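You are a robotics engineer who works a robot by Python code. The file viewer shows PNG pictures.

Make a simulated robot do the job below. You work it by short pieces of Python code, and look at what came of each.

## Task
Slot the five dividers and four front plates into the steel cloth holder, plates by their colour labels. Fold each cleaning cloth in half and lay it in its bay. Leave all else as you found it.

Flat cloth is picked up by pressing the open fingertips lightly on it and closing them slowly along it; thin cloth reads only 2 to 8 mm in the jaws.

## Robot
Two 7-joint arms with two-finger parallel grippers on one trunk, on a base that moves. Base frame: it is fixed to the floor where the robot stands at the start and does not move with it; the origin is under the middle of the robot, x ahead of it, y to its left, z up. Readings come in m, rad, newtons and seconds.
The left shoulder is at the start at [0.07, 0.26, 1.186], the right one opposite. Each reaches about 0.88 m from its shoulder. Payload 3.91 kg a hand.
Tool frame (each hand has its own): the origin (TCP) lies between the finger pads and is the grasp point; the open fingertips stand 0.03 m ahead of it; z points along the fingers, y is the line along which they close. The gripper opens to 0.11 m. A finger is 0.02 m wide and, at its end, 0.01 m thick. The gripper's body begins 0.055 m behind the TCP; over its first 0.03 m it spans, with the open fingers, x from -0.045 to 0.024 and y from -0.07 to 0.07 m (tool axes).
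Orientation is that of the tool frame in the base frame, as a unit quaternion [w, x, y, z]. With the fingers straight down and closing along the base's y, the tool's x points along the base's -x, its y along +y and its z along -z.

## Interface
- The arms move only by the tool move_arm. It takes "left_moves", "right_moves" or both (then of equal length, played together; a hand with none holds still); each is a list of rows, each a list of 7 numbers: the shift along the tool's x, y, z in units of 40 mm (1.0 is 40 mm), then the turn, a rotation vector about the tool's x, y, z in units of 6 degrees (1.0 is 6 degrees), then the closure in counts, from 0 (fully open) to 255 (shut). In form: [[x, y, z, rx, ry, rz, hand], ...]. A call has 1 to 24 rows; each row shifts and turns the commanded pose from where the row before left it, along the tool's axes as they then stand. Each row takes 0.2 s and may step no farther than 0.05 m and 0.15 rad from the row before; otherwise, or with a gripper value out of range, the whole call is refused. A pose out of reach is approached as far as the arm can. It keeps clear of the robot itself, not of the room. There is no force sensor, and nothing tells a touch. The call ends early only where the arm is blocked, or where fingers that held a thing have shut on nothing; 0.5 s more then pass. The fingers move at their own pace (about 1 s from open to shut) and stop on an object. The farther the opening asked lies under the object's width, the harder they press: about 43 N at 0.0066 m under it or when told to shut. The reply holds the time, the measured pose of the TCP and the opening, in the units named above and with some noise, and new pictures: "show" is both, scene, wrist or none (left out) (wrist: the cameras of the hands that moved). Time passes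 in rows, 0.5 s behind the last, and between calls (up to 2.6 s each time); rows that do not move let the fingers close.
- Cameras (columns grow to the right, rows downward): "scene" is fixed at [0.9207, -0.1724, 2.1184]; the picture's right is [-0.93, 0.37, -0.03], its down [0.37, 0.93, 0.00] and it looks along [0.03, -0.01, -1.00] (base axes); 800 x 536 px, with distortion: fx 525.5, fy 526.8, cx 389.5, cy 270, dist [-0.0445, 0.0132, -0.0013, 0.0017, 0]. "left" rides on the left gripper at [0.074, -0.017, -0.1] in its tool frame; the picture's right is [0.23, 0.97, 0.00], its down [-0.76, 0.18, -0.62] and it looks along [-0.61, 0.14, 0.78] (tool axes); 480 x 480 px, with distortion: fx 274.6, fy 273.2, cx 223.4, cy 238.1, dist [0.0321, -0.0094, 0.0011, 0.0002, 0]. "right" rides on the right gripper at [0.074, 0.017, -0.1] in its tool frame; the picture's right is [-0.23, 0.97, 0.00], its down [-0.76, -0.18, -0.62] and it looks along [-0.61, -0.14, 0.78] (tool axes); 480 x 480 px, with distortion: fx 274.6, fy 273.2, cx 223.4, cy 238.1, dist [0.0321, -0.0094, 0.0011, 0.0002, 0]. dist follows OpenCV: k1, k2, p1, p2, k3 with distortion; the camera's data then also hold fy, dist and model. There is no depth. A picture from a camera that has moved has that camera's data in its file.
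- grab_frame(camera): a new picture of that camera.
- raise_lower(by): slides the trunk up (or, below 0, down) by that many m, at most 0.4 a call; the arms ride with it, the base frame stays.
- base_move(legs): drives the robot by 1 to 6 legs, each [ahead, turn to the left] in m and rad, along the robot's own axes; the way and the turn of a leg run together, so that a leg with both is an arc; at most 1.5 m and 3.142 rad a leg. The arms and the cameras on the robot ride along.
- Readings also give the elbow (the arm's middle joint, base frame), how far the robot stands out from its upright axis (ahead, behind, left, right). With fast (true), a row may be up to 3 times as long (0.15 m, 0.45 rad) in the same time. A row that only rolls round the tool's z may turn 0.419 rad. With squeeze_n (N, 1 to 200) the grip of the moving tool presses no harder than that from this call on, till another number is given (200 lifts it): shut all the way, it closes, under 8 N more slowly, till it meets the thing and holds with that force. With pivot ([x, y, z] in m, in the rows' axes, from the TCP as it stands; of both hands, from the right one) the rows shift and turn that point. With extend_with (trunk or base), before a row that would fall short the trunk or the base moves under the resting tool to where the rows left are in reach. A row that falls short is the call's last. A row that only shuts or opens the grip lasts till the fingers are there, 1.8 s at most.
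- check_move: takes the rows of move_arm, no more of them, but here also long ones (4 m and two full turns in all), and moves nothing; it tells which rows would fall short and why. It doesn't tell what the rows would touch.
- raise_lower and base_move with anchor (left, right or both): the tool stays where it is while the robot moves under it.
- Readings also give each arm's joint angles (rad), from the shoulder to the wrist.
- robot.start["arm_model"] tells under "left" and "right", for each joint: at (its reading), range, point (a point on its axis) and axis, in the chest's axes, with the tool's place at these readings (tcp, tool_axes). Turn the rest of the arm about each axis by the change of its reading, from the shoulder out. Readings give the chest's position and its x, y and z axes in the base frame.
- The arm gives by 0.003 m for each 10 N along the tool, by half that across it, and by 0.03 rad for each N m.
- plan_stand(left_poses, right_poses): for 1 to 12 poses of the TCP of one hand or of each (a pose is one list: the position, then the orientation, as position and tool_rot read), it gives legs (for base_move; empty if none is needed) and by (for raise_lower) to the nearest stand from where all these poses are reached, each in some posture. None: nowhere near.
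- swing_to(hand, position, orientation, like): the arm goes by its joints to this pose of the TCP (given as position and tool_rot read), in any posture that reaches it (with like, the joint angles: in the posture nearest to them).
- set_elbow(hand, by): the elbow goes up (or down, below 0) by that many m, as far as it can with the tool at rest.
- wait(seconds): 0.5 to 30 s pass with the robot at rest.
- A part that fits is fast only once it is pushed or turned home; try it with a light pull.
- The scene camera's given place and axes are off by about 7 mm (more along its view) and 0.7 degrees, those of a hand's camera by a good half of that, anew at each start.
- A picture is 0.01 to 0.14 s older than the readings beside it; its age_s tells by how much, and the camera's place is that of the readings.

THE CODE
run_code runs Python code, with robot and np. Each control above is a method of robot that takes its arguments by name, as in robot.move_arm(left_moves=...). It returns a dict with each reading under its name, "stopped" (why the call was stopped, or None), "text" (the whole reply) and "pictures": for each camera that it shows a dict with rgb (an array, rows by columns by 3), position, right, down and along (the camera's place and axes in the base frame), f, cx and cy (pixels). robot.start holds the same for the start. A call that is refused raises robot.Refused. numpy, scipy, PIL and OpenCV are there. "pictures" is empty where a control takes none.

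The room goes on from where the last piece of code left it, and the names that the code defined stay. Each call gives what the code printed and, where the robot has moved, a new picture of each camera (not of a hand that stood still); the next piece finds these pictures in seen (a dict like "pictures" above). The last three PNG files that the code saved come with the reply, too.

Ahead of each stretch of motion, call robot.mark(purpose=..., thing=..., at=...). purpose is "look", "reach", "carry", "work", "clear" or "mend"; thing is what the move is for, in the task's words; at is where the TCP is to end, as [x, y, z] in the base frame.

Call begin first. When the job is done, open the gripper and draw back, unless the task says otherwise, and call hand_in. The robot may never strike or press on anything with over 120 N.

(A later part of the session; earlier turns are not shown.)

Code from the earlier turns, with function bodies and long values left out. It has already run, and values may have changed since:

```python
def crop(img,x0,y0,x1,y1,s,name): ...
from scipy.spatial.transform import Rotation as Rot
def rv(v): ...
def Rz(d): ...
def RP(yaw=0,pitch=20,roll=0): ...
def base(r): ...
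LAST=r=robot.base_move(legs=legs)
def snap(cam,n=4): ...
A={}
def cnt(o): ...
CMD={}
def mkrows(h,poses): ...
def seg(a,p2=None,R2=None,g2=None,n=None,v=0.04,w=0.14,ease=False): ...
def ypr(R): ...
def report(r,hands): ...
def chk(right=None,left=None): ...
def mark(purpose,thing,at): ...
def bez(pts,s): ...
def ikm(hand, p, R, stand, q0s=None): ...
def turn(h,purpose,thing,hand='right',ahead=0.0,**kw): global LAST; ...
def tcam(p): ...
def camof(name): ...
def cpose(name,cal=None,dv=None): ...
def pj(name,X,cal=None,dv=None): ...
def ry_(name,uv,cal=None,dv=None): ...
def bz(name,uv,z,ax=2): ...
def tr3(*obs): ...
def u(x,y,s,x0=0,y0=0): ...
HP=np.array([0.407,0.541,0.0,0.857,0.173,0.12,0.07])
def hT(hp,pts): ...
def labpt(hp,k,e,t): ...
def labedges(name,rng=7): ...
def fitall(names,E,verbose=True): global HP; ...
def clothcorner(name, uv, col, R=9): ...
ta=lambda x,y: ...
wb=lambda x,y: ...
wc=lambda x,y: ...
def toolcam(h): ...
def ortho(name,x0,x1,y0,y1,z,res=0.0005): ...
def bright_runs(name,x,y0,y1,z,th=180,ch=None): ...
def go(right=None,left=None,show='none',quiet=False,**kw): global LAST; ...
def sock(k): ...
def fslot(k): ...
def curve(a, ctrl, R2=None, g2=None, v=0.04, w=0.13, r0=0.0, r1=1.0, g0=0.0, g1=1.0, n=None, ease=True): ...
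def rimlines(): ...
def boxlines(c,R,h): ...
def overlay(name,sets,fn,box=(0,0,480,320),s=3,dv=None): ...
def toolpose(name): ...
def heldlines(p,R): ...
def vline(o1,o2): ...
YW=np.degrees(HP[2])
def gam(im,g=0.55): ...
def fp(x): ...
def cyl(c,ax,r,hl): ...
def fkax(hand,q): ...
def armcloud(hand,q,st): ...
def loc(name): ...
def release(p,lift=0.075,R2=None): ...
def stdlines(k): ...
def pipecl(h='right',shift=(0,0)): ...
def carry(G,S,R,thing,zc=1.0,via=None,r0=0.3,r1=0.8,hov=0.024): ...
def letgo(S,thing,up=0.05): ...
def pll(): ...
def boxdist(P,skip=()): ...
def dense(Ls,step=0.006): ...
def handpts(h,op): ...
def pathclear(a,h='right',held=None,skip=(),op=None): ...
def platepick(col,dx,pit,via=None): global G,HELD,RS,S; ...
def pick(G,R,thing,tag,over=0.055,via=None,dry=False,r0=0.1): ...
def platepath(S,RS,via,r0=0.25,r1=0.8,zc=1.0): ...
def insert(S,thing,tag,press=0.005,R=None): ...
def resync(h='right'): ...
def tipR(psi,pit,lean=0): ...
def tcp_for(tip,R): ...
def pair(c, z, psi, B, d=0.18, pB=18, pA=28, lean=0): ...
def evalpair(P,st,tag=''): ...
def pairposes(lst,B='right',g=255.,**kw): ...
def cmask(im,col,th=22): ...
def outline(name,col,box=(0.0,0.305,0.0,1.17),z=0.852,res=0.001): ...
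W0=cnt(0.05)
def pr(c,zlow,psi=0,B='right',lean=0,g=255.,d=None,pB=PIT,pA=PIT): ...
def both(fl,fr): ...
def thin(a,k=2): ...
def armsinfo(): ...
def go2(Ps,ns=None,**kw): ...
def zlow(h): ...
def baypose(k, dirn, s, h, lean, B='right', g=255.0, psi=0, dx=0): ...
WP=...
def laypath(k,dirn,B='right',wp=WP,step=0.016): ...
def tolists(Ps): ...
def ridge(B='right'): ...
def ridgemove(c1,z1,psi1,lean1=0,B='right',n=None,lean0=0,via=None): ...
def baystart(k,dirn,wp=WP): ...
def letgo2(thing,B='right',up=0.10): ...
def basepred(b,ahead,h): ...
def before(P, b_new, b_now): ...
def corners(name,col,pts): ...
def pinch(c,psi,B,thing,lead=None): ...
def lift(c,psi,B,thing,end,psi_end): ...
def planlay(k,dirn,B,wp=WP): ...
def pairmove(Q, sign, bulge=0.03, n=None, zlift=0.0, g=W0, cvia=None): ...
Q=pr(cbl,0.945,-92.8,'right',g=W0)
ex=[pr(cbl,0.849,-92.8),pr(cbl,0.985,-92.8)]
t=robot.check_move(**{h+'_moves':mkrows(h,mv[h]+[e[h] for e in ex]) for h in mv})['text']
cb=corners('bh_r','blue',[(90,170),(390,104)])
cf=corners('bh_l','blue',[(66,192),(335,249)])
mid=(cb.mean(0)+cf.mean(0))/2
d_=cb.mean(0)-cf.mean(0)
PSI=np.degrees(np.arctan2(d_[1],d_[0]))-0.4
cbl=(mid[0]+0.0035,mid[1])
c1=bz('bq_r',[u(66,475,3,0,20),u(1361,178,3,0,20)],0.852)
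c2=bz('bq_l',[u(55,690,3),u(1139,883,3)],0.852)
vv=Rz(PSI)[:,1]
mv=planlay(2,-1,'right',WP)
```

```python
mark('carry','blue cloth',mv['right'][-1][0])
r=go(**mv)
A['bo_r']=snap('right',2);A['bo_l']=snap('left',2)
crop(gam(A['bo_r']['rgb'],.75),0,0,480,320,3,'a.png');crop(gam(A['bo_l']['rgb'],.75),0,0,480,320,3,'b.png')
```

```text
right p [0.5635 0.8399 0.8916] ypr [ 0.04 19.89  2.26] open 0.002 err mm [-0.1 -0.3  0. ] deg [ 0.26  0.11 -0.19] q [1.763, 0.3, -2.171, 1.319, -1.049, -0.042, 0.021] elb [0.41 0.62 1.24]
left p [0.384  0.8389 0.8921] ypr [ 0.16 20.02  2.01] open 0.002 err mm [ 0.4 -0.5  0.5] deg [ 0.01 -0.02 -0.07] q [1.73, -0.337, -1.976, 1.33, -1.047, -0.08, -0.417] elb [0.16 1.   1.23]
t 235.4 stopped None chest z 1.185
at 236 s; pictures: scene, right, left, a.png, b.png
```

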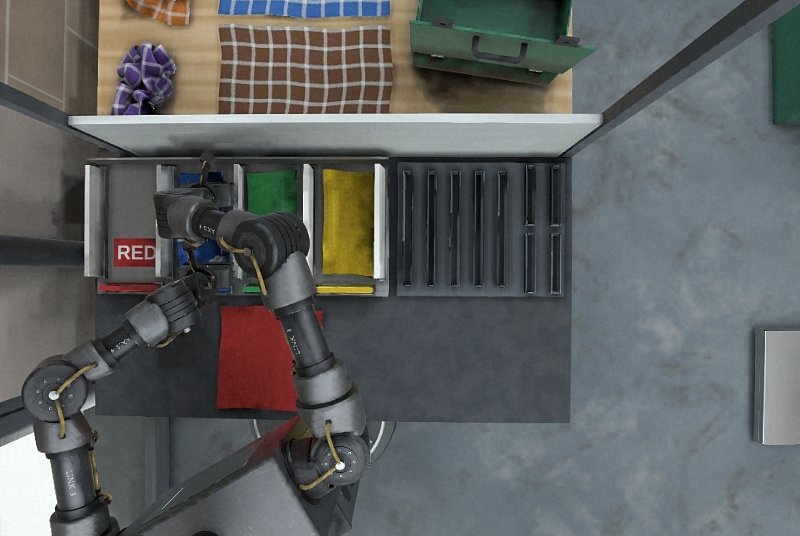

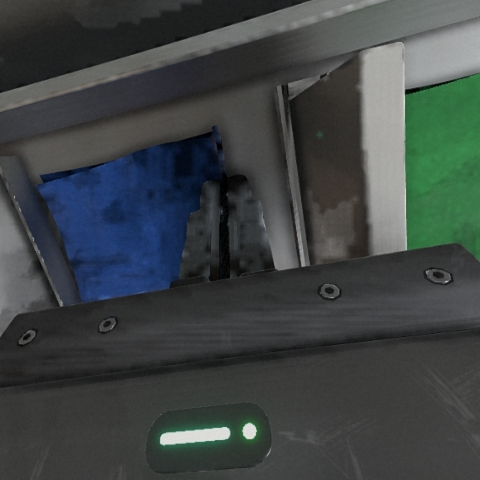

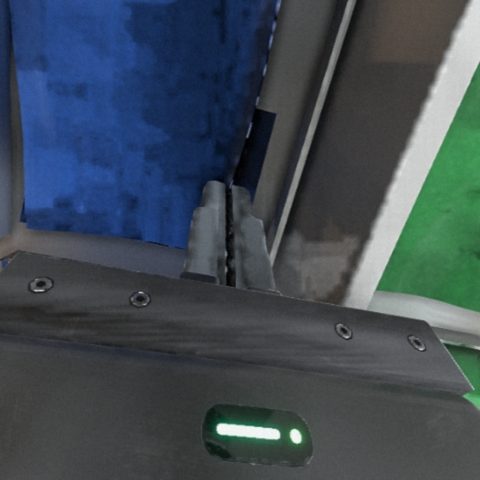

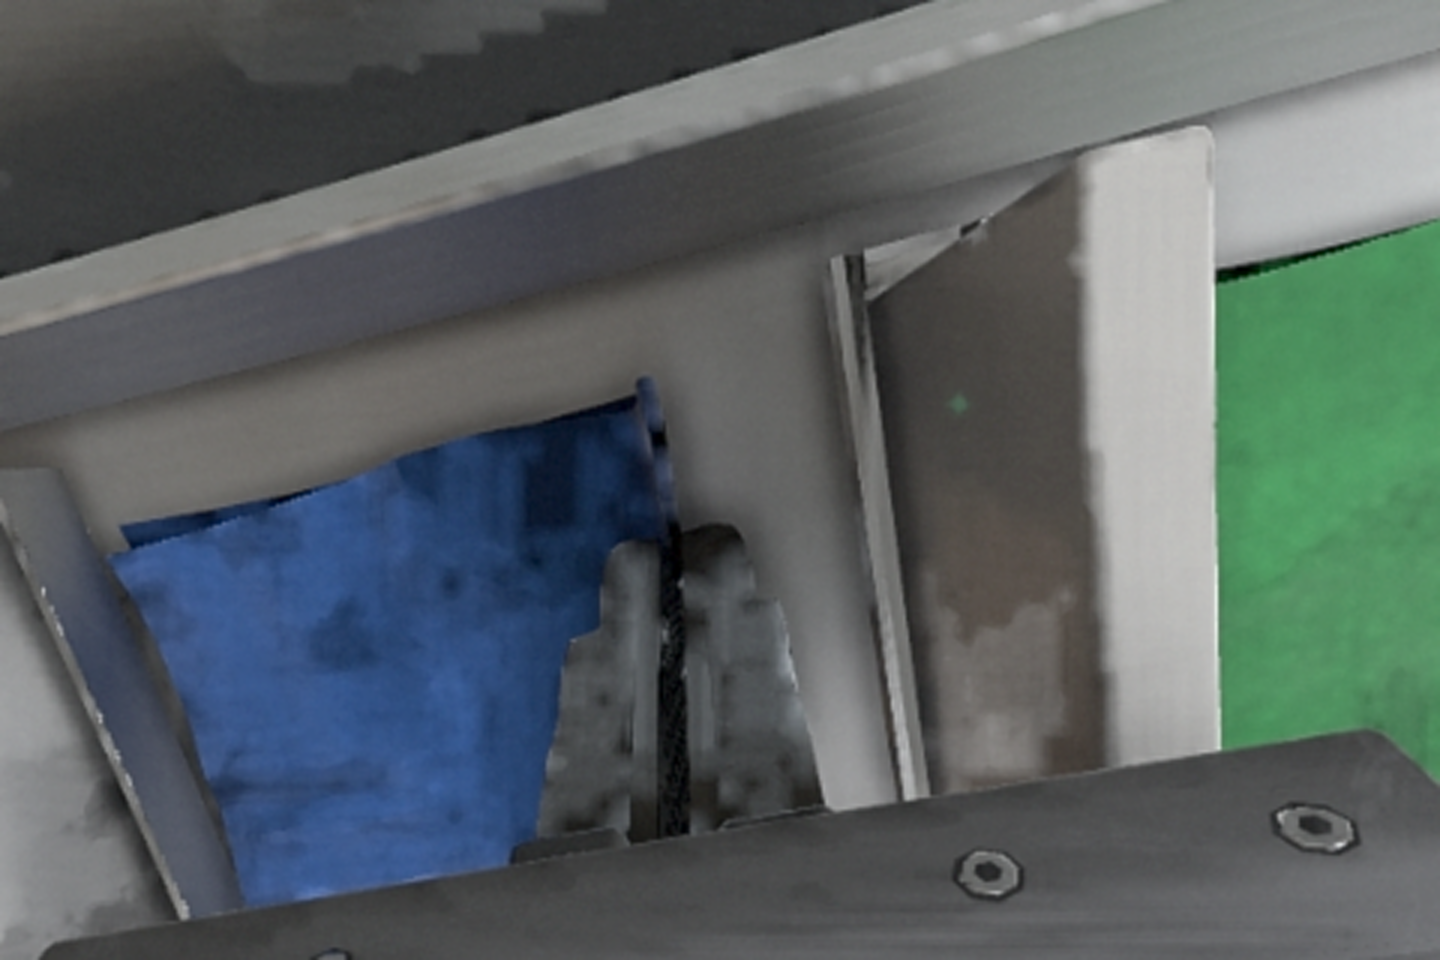

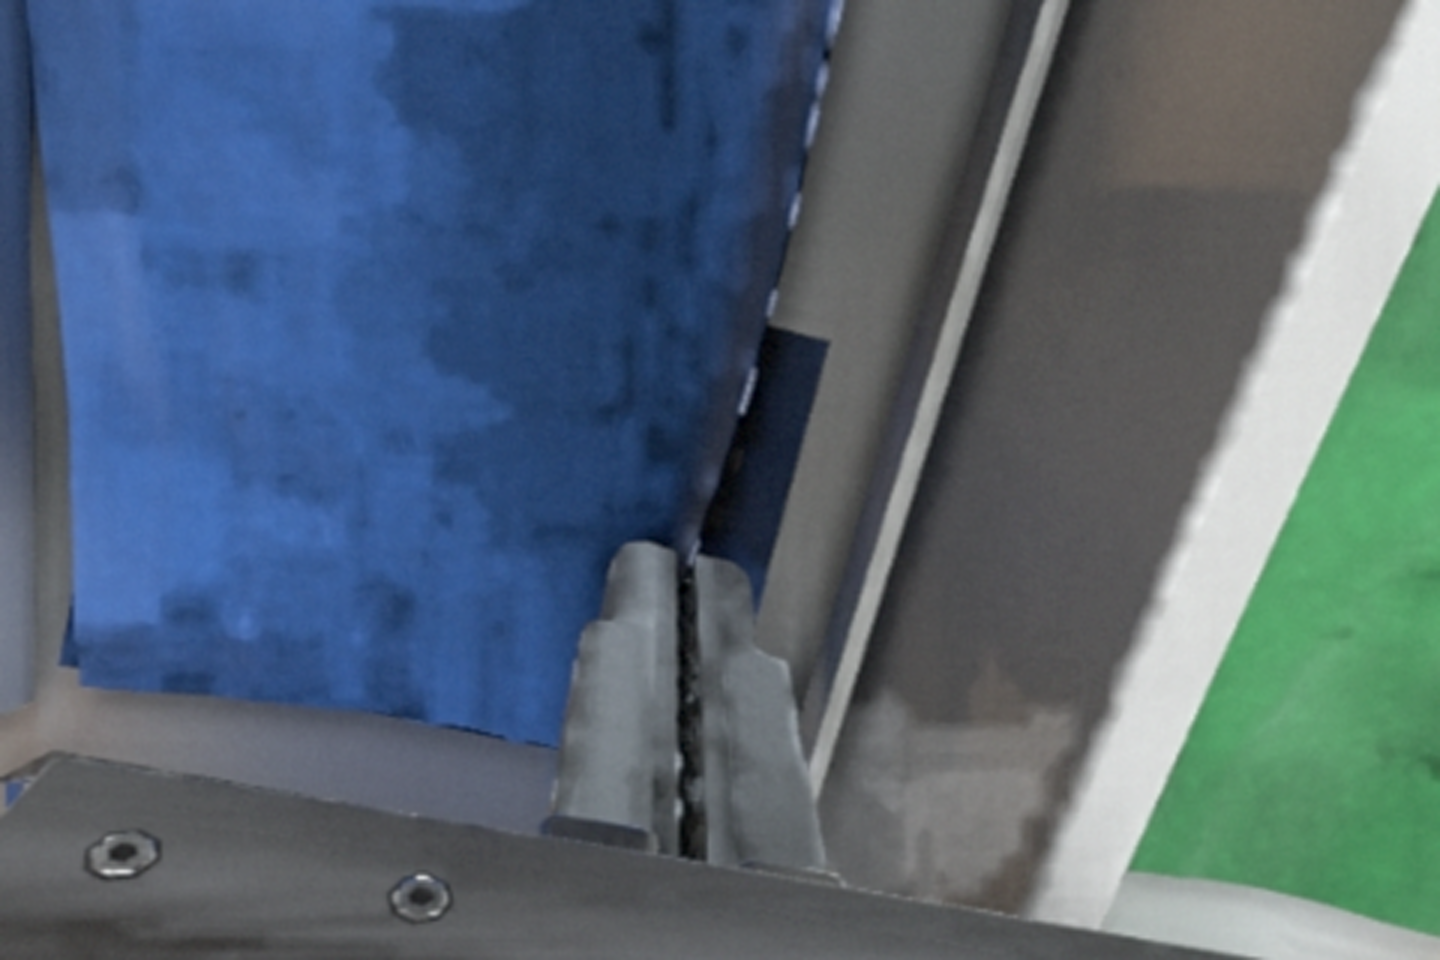

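```python
r=letgo2('blue cloth','right')
A['br_r']=snap('right',2);A['br_l']=snap('left',2);A['br_s']=snap('scene',3)
allv=sum([stdlines(k) for k in range(5)],[])+sum([boxlines(fslot(k)+[0,0,0.881],Rz(YW),np.array([0.006,0.065,0.027])) for k in range(4)],[])
overlay('br_r',[(allv,(255,0,255))],'a.png');overlay('br_l',[(allv,(255,0,255))],'b.png');overlay('br_s',[(allv,(255,0,255))],'c.png',box=(75,150,400,305),s=5)
```

```text
right p [0.5633 0.8394 0.9912] ypr [ 0.19 19.9   2.23] open 0.018 err mm [-0.2 -0.7 -0.4] deg [ 0.23  0.1  -0.03] q [1.929, 0.319, -2.108, 1.356, -1.189, 0.072, 0.003] elb [0.4  0.61 1.3 ]
left p [0.3835 0.8392 0.9917] ypr [ 0.15 19.86  1.98] open 0.018 err mm [-0.  -0.3  0.1] deg [-0.02  0.14 -0.07] q [1.908, -0.302, -1.836, 1.374, -1.161, 0.052, -0.4] elb [0.15 1.01 1.29]
t 237.5 stopped None chest z 1.1849
at 238 s; pictures: scene, right, left, a.png, b.png, c.png
```

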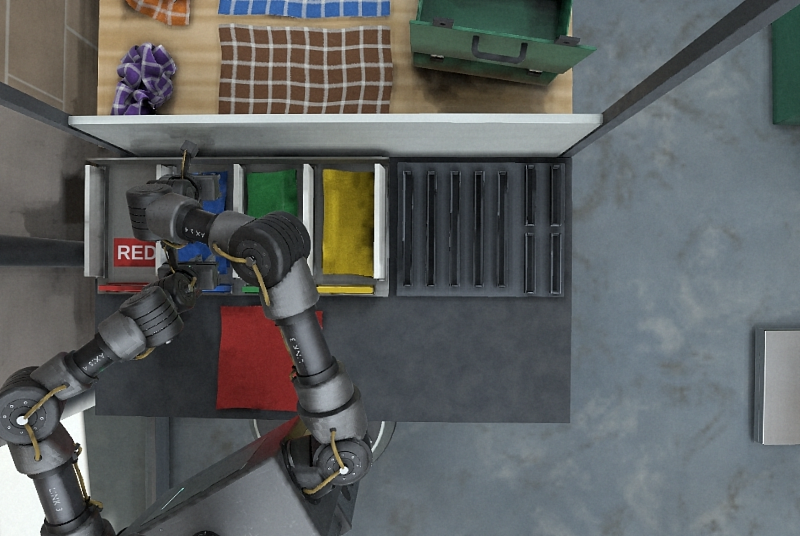

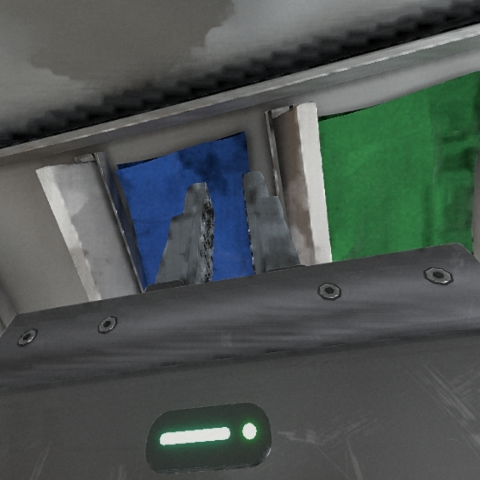

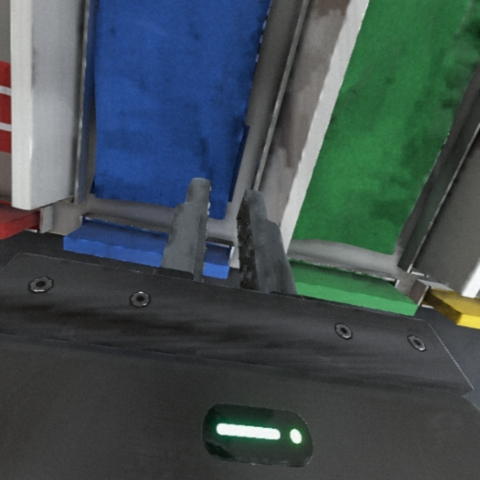

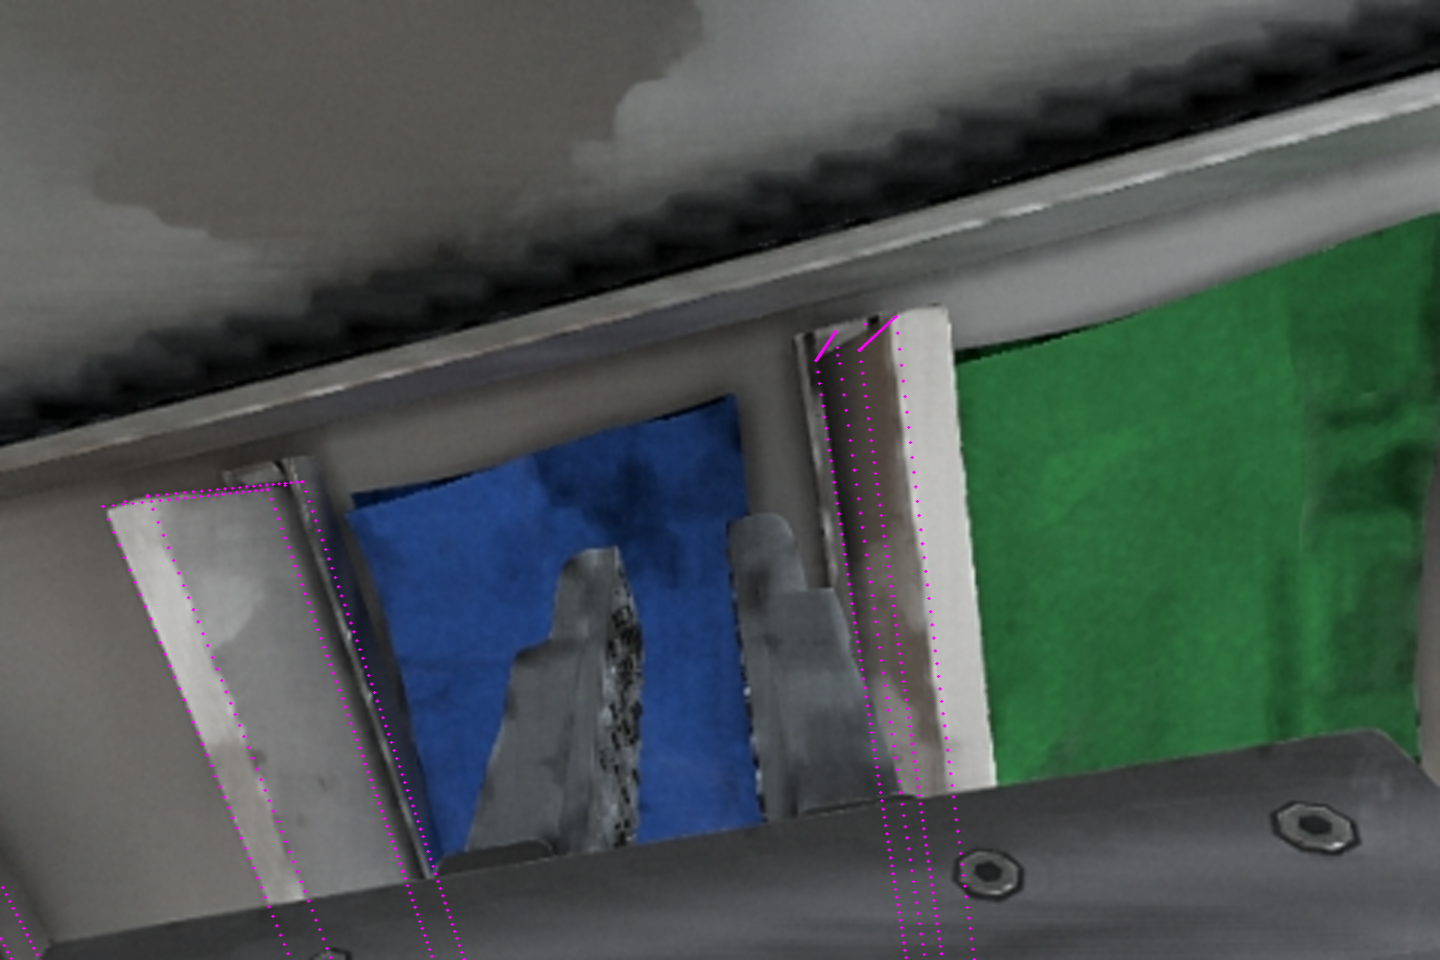

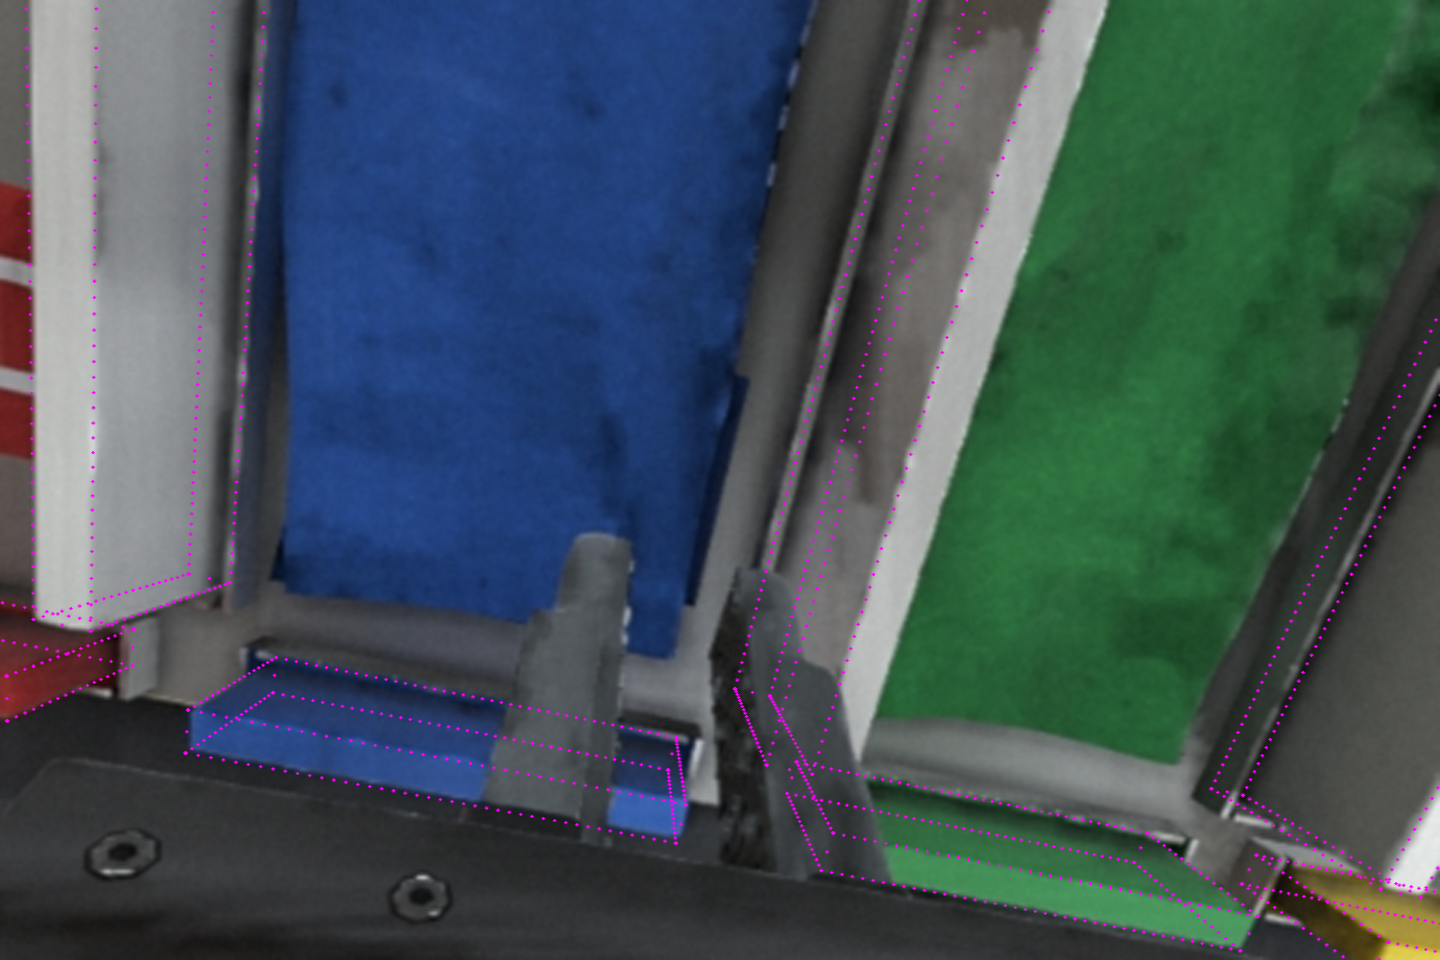

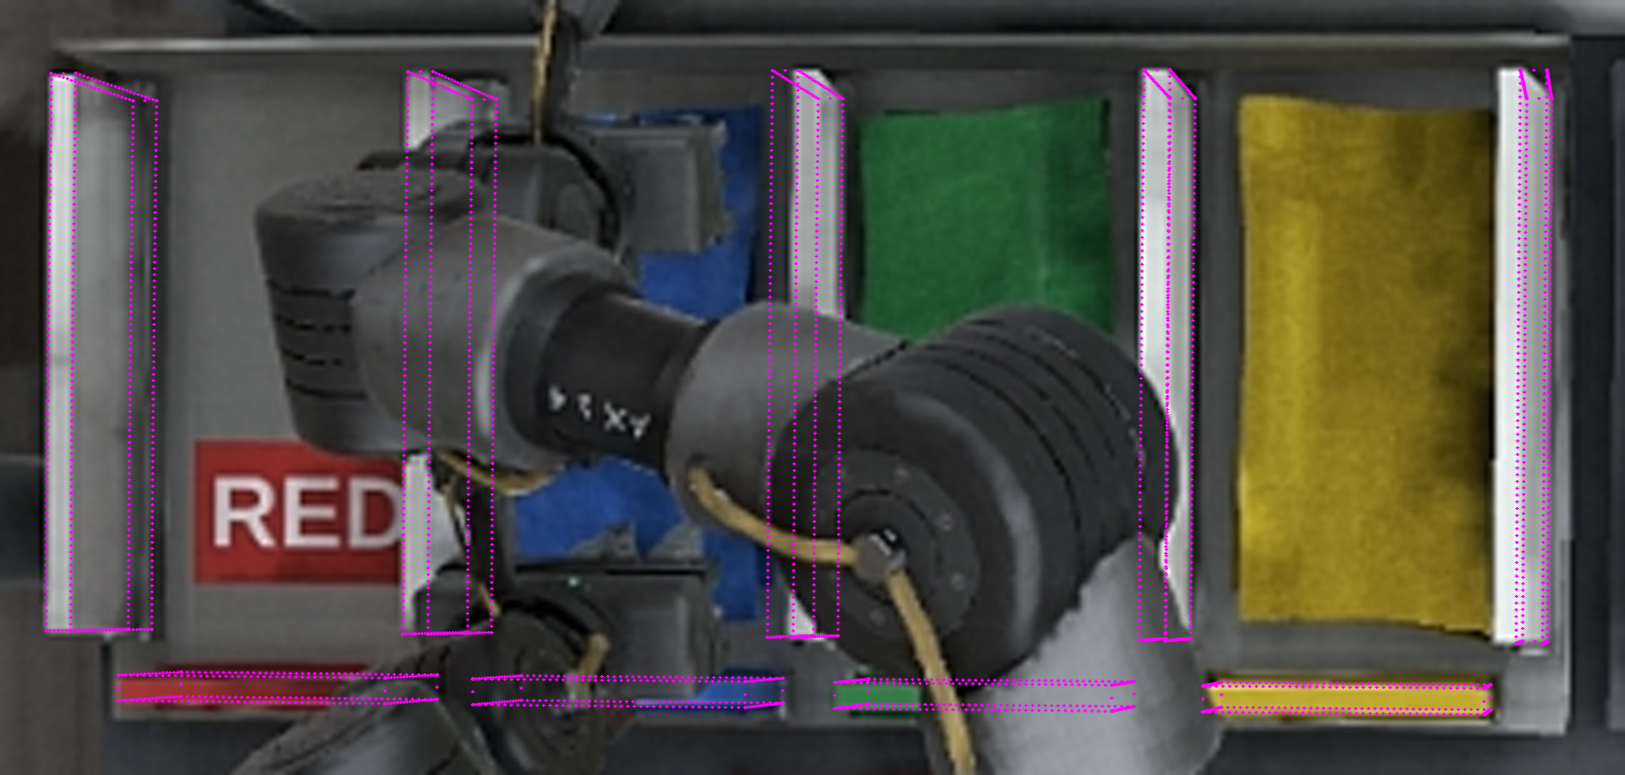

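```python
def tilt(name,k,x,rng=0.03):
    # offset of the top face from the socket's line, read off its right or left silhouette
    y0=hT(HP,[x-HP[0],HP[4]*(k-.5),0])[0][1];im,xs,ys=ortho(name,x-0.01,x+0.01,y0-rng,y0+rng,0.922,0.0002);v=im.astype(float).mean(0).min(1)
    th=(v.max()+np.percentile(v,15))/2;b=np.where(v>th)[0];return round((ys[b[0]]-y0)*1e3,1),round((ys[b[-1]]-y0)*1e3,1)
for k in range(5): print(k,tilt('br_s',k,0.60),tilt('br_s',k,0.365))
def right_div(k,x,h='right',pit=20,other=None,via=None):
    c=hT(HP,[x-HP[0],HP[4]*(k-.5),0])[0];R=RP(YW,pit);Gd=c+[0,0,0.936];o=cnt(0.052)
    a=curve(CMD[h],(via or [])+[Gd+[0,0,0.06],Gd+[0,0,0.035]],R,o,v=0.035,r1=0.8,g1=0.7)
    if len(a)<4: a=curve(CMD[h],(via or [])+[Gd+[0,0,0.06],Gd+[0,0,0.035]],R,o,r1=0.8,g1=0.7,n=4)
    a+=seg(a[-1],Gd,n=2);cl=pathclear(a,h);print(cl);assert cl[0]>0.012
    a+=seg(a[-1],g2=cnt(0.0135),n=5);a+=seg(a[-1],g2=cnt(0.036),n=1);a+=seg(a[-1],Gd+[0,0,0.055],n=3)
    mv={h:a}
    if other is not None: mv['left' if h=='right' else 'right']=other+[other[-1]]*(len(a)-len(other))
    t=robot.check_move(**{hh+'_moves':mkrows(hh,thin(v) if len(v)>24 else v) for hh,v in mv.items()})['text'];assert 'every row' in t,t
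    mark('mend','leaning divider',Gd);return go(**mv)
b0=base(LAST);b1=basepred(b0,-0.20,b0[2]);crd=(0.1515,0.7255-0.0035)
Q=before(pr(crd,0.96,-2,'right',g=W0),b1,b0);print(b1,{h:v[0] for h,v in Q.items()})
lp=curve(CMD['left'],[Q['left'][0]],Q['left'][1],W0,v=0.03)
r=right_div(2,0.555,other=lp)
A['m1_r']=snap('right',2);A['m1_s']=snap('scene',2)
overlay('m1_r',[(allv,(255,0,255))],'a.png',s=2)
```

```text
0 (np.float64(15.6), np.float64(-5.8)) (np.float64(16.0), np.float64(-7.8))
1 (np.float64(6.6), np.float64(-11.0)) (np.float64(30.0), np.float64(-16.8))
2 (np.float64(-4.4), np.float64(-21.6)) (np.float64(-3.4), np.float64(-11.8))
3 (np.float64(6.0), np.float64(-15.8)) (np.float64(6.6), np.float64(0.8))
4 (np.float64(5.8), np.float64(-5.6)) (np.float64(5.8), np.float64(-7.0))
(np.float64(-0.3086146145260088), np.float64(0.5942138698238252), np.float64(31.079461756603173), np.float64(1.1849)) {'right': array([0.4075, 0.8223, 0.9916]), 'left': array([0.2276, 0.8286, 0.9916])}
(0.0171, 'board', [0.563, 0.837, 0.992])
right p [0.5536 0.7975 0.9908] ypr [ 0.18 19.86  0.14] open 0.036 err mm [-0.4 -0.8 -0.2] deg [ 0.14  0.14 -0.05] q [1.967, 0.405, -2.128, 1.508, -1.213, 0.038, 0.04] elb [0.41 0.58 1.31]
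left p [0.2274 0.8283 0.9917] ypr [-1.99 20.17 -0.09] open 0.05 err mm [-0.2 -0.3  0.1] deg [-0.1  -0.17  0.01] q [1.981, -0.175, -1.731, 2.089, -1.213, -0.113, 0.129] elb [0.13 1.05 1.33]
t 242.1 stopped None chest z 1.1845
at 242 s; pictures: scene, right, left, a.png
```

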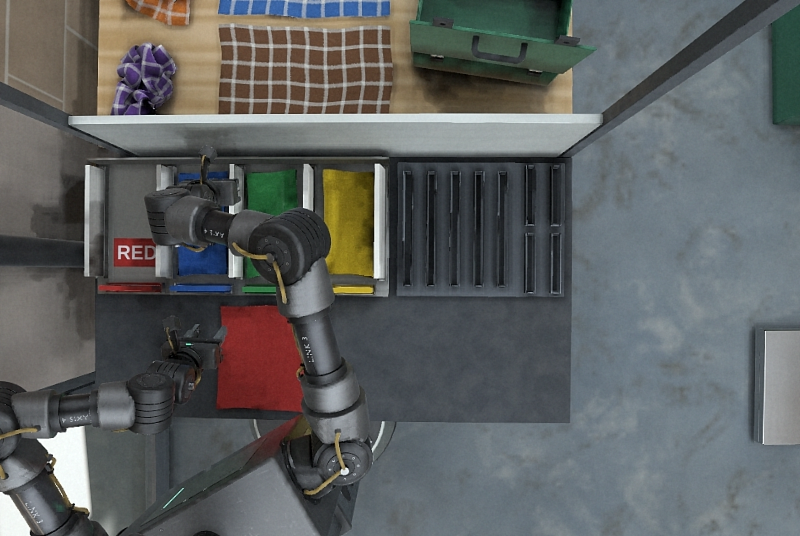

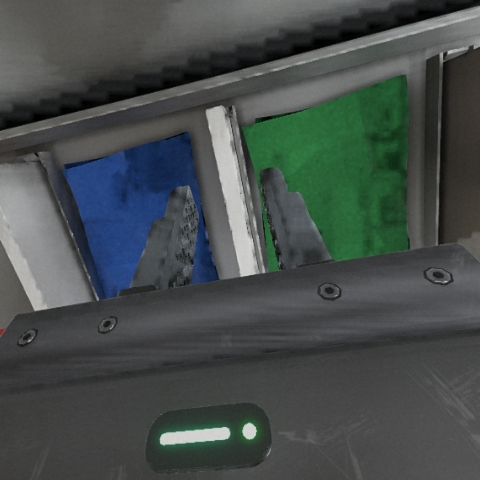

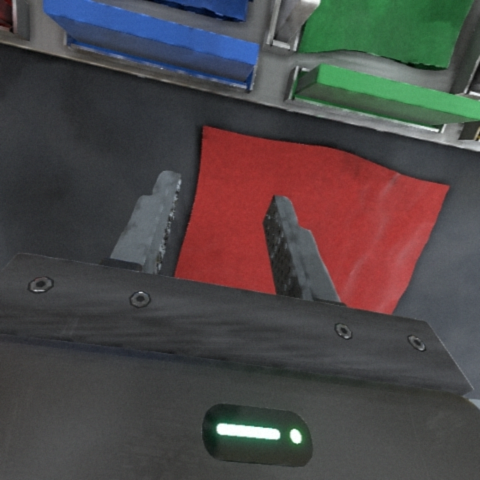

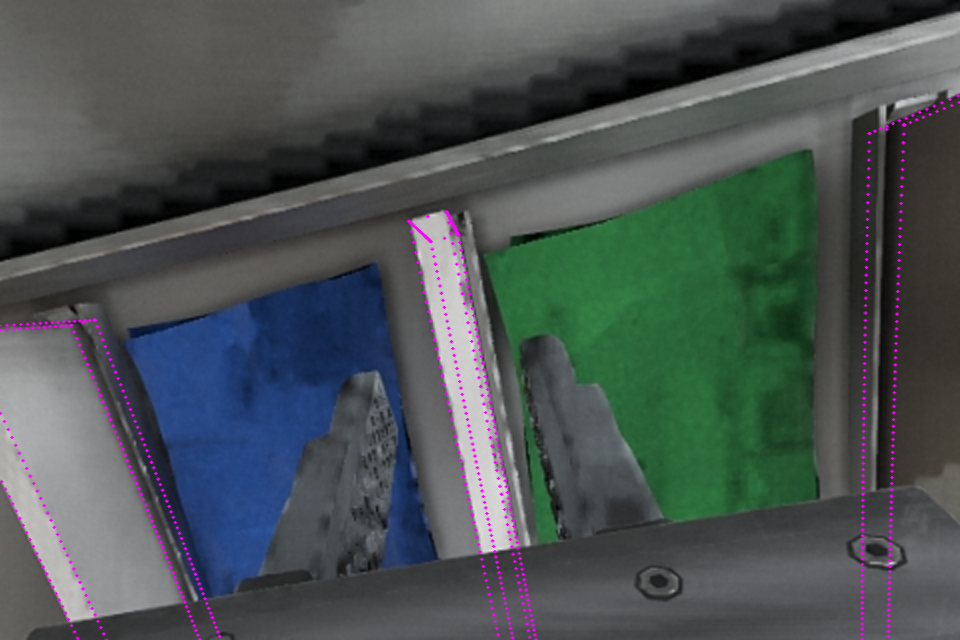

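```python
r=right_div(0,0.555,via=[np.array([0.555,0.6,1.0])])
A['m2_r']=snap('right',2);A['m2_s']=snap('scene',2)
overlay('m2_r',[(allv,(255,0,255))],'a.png',s=2)
for k in range(5): print(k,tilt('m2_s',k,0.60),tilt('m2_s',k,0.365))
crop(gam(A['c2_l']['rgb'],.6),90,40,330,290,5,'b.png');crop(gam(A['stand_l']['rgb'],.6),90,40,400,320,4,'c.png')
```

```text
(0.0196, 'div0', [0.555, 0.454, 0.936])
right p [0.5547 0.4527 0.9909] ypr [ 0.34 20.02  0.14] open 0.036 err mm [-0.7 -1.  -0.1] deg [ 0.14 -0.02  0.11] q [2.225, 1.314, -2.176, 1.887, -1.382, -0.147, -0.506] elb [0.33 0.26 1.24]
t 248.6 stopped None chest z 1.1842
0 (np.float64(8.6), np.float64(1.0)) (np.float64(6.6), np.float64(-8.6))
1 (np.float64(6.6), np.float64(-10.0)) (np.float64(6.6), np.float64(-9.6))
2 (np.float64(5.0), np.float64(-5.2)) (np.float64(5.2), np.float64(-22.0))
3 (np.float64(6.0), np.float64(-16.2)) (np.float64(6.0), np.float64(-8.0))
4 (np.float64(5.8), np.float64(-6.0)) (np.float64(5.8), np.float64(-7.4))
at 249 s; pictures: scene, right, a.png, b.png, c.png
```

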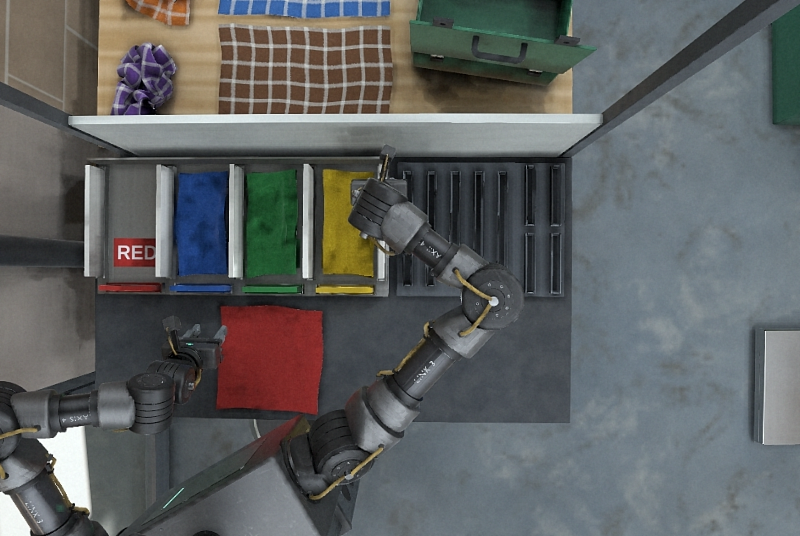

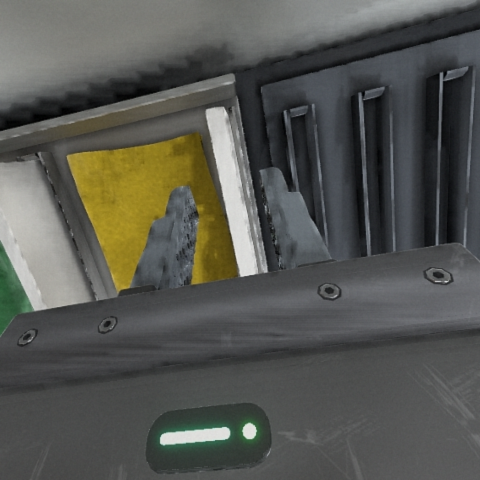

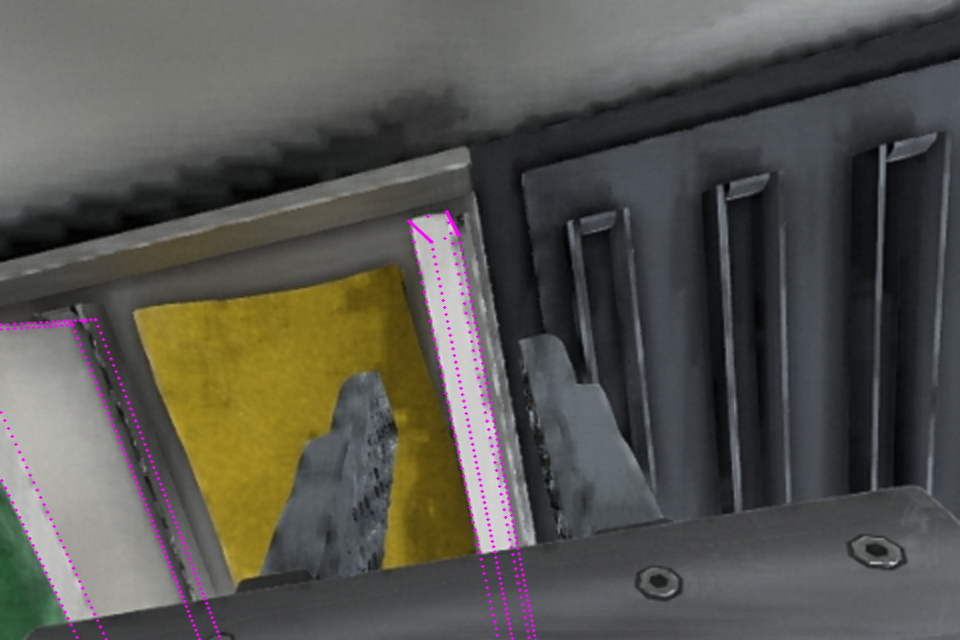

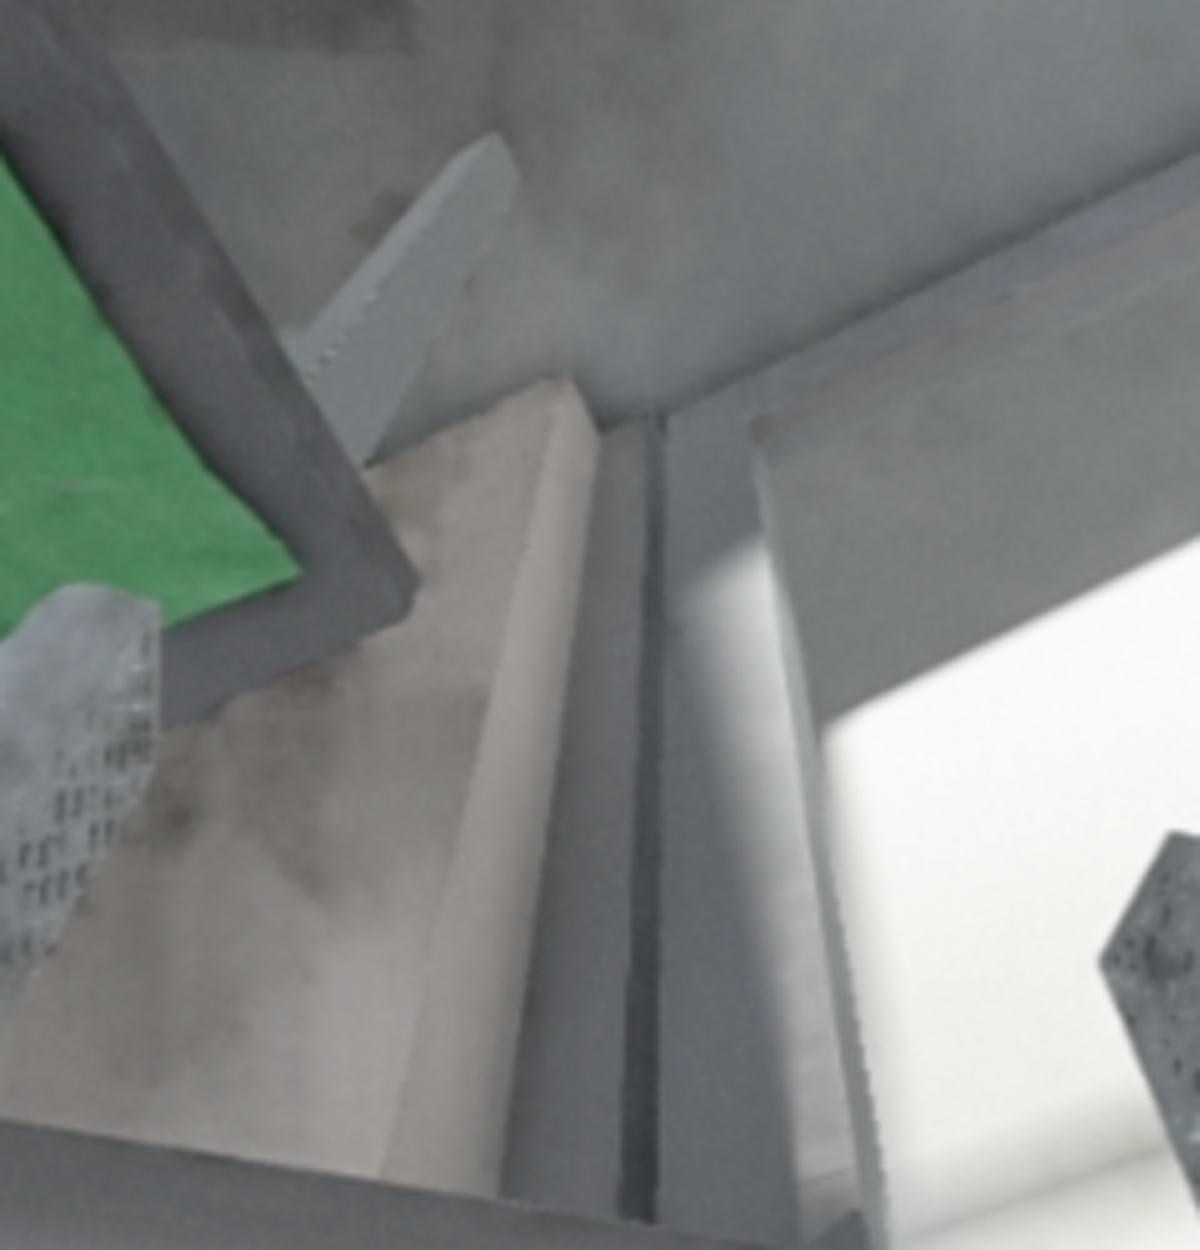

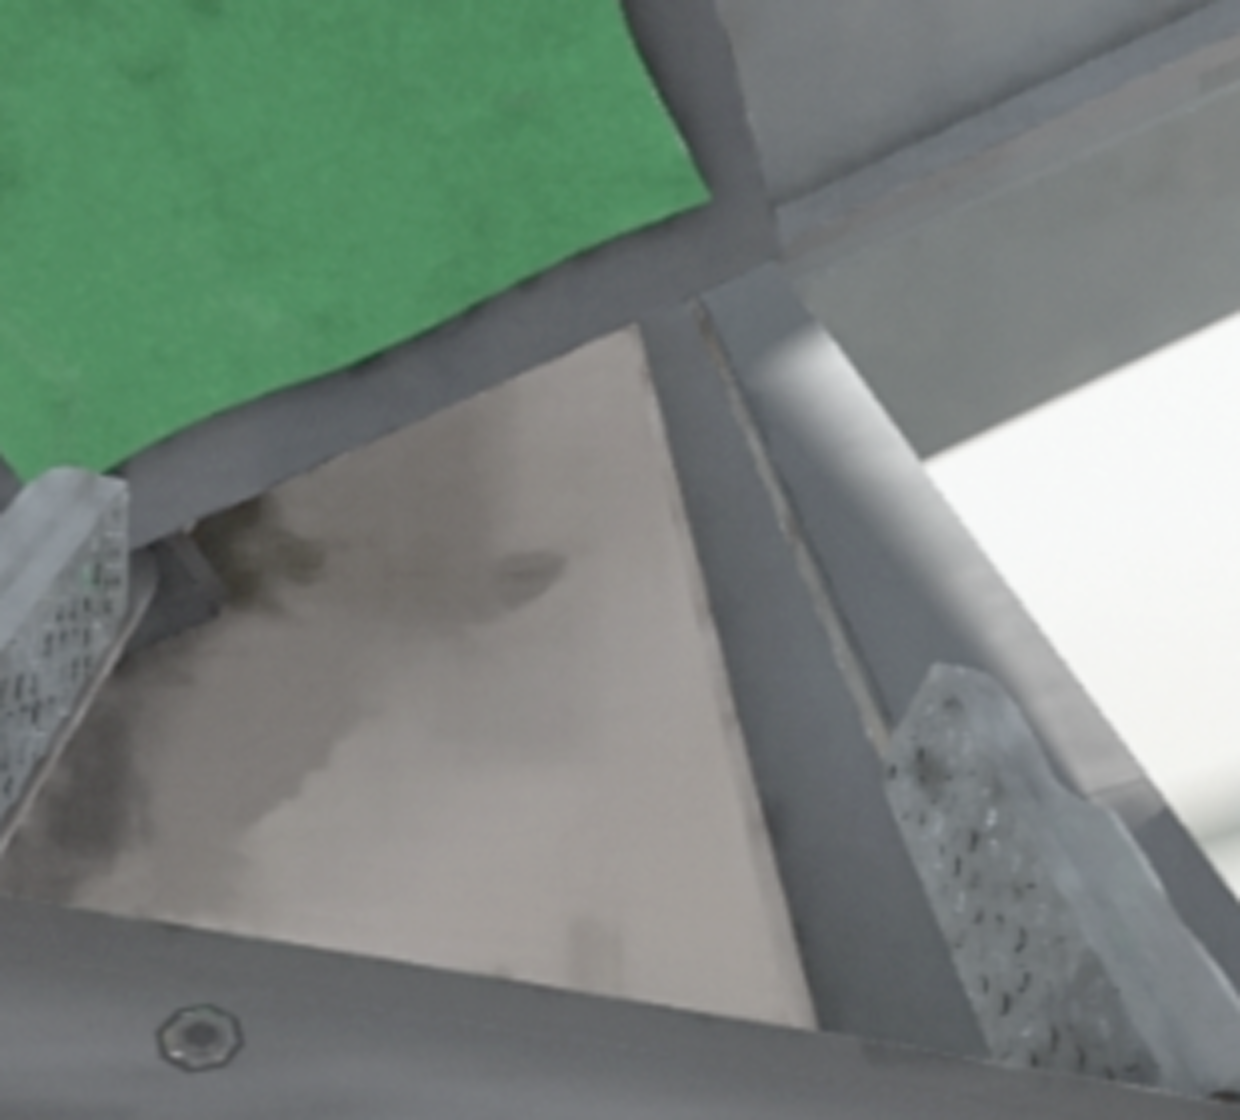

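```python
cw=lambda x,y:u(x,y,5,90,40)
print('wall foot',bz('c2_l',[cw(372,466),cw(565,373),cw(600,432),cw(670,415),cw(1190,155)],0),'edge',vline(('c2_l',cw(400,1100)),('stand_l',u(790,950,4,90,40))))
WP3=np.array([[-0.042,0.188,18],[-0.040,0.16,18],[-0.018,0.143,17],[0.015,0.125,15],[0.04,0.098,12],[0.055,0.066,9],[0.068,0.036,6],[0.082,0.018,4],[0.10,0.010,1],[0.1235,0.007,-1]])
for st in[(-0.135,0.78,42),(-0.135,0.80,39),(-0.12,0.78,39),(-0.135,0.82,36),(-0.12,0.76,43)]:
    print(st)
    for w in(WP3[0],WP3[4],WP3[-1]): evalpair({h:v[:2] for h,v in baypose(3,1,*w,B='right').items()},(*st,1.185),'  s%.2f'%w[0])
```

```text
wall foot [[ 0.2663  1.2877  0.    ]
 [ 0.0777  1.2909  0.    ]
 [ 0.0726  1.3457  0.    ]
 [ 0.012   1.3584  0.    ]
 [-0.4266  1.3556  0.    ]] edge [0.0667 1.2814]
(-0.135, 0.78, 42)
  s-0.04 r [2.14, 0.21, -2.47, 1.28, -1.38, 0.41, -0.08] e0.000 m0.09 l [1.98, -0.29, -1.76, 1.24, -0.91, 0.38, -0.5] e0.000 m0.11 arms 0.012 chest 0.020 maxY 1.22 pipe 0.134
  s0.04 r [1.9, 0.11, -2.37, 1.02, -1.3, 0.32, -0.05] e0.000 m0.17 l [1.79, -0.21, -1.81, 1.23, -0.97, 0.2, -0.72] e0.000 m0.19 arms 0.014 chest 0.039 maxY 1.26 pipe 0.080
  s0.12 r [1.67, 0.06, -2.25, 0.77, -1.11, 0.19, -0.03] e0.000 m0.27 l [1.62, -0.2, -1.86, 1.11, -1.04, -0.04, -0.96] e0.000 m0.20 arms 0.020 chest 0.046 maxY 1.26 pipe 0.040
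(-0.135, 0.8, 39)
  s-0.04 r [2.14, 0.19, -2.45, 1.28, -1.36, 0.4, -0.1] e0.000 m0.10 l [1.98, -0.26, -1.75, 1.3, -0.92, 0.33, -0.44] e0.000 m0.14 arms 0.012 chest 0.022 maxY 1.23 pipe 0.134
  s0.04 r [1.9, 0.08, -2.36, 1.02, -1.29, 0.32, -0.06] e0.000 m0.18 l [1.81, -0.17, -1.81, 1.32, -0.96, 0.16, -0.63] e0.000 m0.23 arms 0.014 chest 0.041 maxY 1.28 pipe 0.079
  s0.12 r [1.67, 0.03, -2.24, 0.78, -1.1, 0.18, -0.05] e0.000 m0.28 l [1.64, -0.15, -1.89, 1.22, -1.03, -0.06, -0.85] e0.000 m0.25 arms 0.021 chest 0.049 maxY 1.29 pipe 0.040
(-0.12, 0.78, 39)
  s-0.04 r [2.14, 0.13, -2.45, 1.27, -1.36, 0.44, -0.06] e0.000 m0.10 l [1.99, -0.19, -1.75, 1.4, -0.9, 0.31, -0.42] e0.000 m0.21 arms 0.011 chest 0.027 maxY 1.24 pipe 0.135
  s0.04 r [1.89, 0.03, -2.37, 0.99, -1.3, 0.35, -0.04] e0.000 m0.17 l [1.82, -0.1, -1.84, 1.4, -0.93, 0.15, -0.61] e0.000 m0.30 arms 0.013 chest 0.045 maxY 1.28 pipe 0.081
  s0.12 r [1.67, -0.04, -2.28, 0.73, -1.1, 0.24, -0.02] e0.000 m0.23 l [1.67, -0.09, -1.92, 1.3, -1.0, -0.06, -0.83] e0.000 m0.31 arms 0.018 chest 0.054 maxY 1.29 pipe 0.040
(-0.135, 0.82, 36)
  s-0.04 r [2.14, 0.16, -2.44, 1.28, -1.35, 0.4, -0.11] e0.000 m0.11 l [1.99, -0.23, -1.74, 1.36, -0.92, 0.29, -0.37] e0.000 m0.17 arms 0.012 chest 0.024 maxY 1.25 pipe 0.134
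  s0.04 r [1.9, 0.06, -2.35, 1.03, -1.28, 0.31, -0.08] e0.000 m0.18 l [1.82, -0.14, -1.82, 1.39, -0.96, 0.12, -0.54] e0.000 m0.26 arms 0.014 chest 0.043 maxY 1.30 pipe 0.078
  s0.12 r [1.67, 0.01, -2.23, 0.79, -1.1, 0.18, -0.06] e0.000 m0.29 l [1.67, -0.12, -1.91, 1.31, -1.03, -0.09, -0.74] e0.000 m0.28 arms 0.021 chest 0.051 maxY 1.31 pipe 0.040
(-0.12, 0.76, 43)
  s-0.04 r [2.15, 0.19, -2.47, 1.29, -1.38, 0.43, -0.04] e0.000 m0.09 l [1.98, -0.24, -1.75, 1.31, -0.9, 0.36, -0.51] e0.000 m0.16 arms 0.012 chest 0.023 maxY 1.22 pipe 0.136
  s0.04 r [1.9, 0.09, -2.38, 1.01, -1.3, 0.34, -0.01] e0.000 m0.16 l [1.8, -0.17, -1.82, 1.29, -0.95, 0.2, -0.72] e0.000 m0.24 arms 0.013 chest 0.042 maxY 1.25 pipe 0.083
  s0.12 r [1.67, 0.03, -2.26, 0.75, -1.11, 0.21, 0.0] e0.000 m0.25 l [1.63, -0.15, -1.88, 1.17, -1.02, -0.03, -0.96] e0.000 m0.25 arms 0.018 chest 0.049 maxY 1.26 pipe 0.040
at 249 s; pictures: none, as the robot has not moved
```

```python
import inspect
A['z0_s']=snap('scene',3)
from PIL import Image
Image.fromarray(A['z0_s']['rgb']).resize((1600,1072),Image.LANCZOS).save('a.png')
```

```text
at 249 s; pictures: a.png
```

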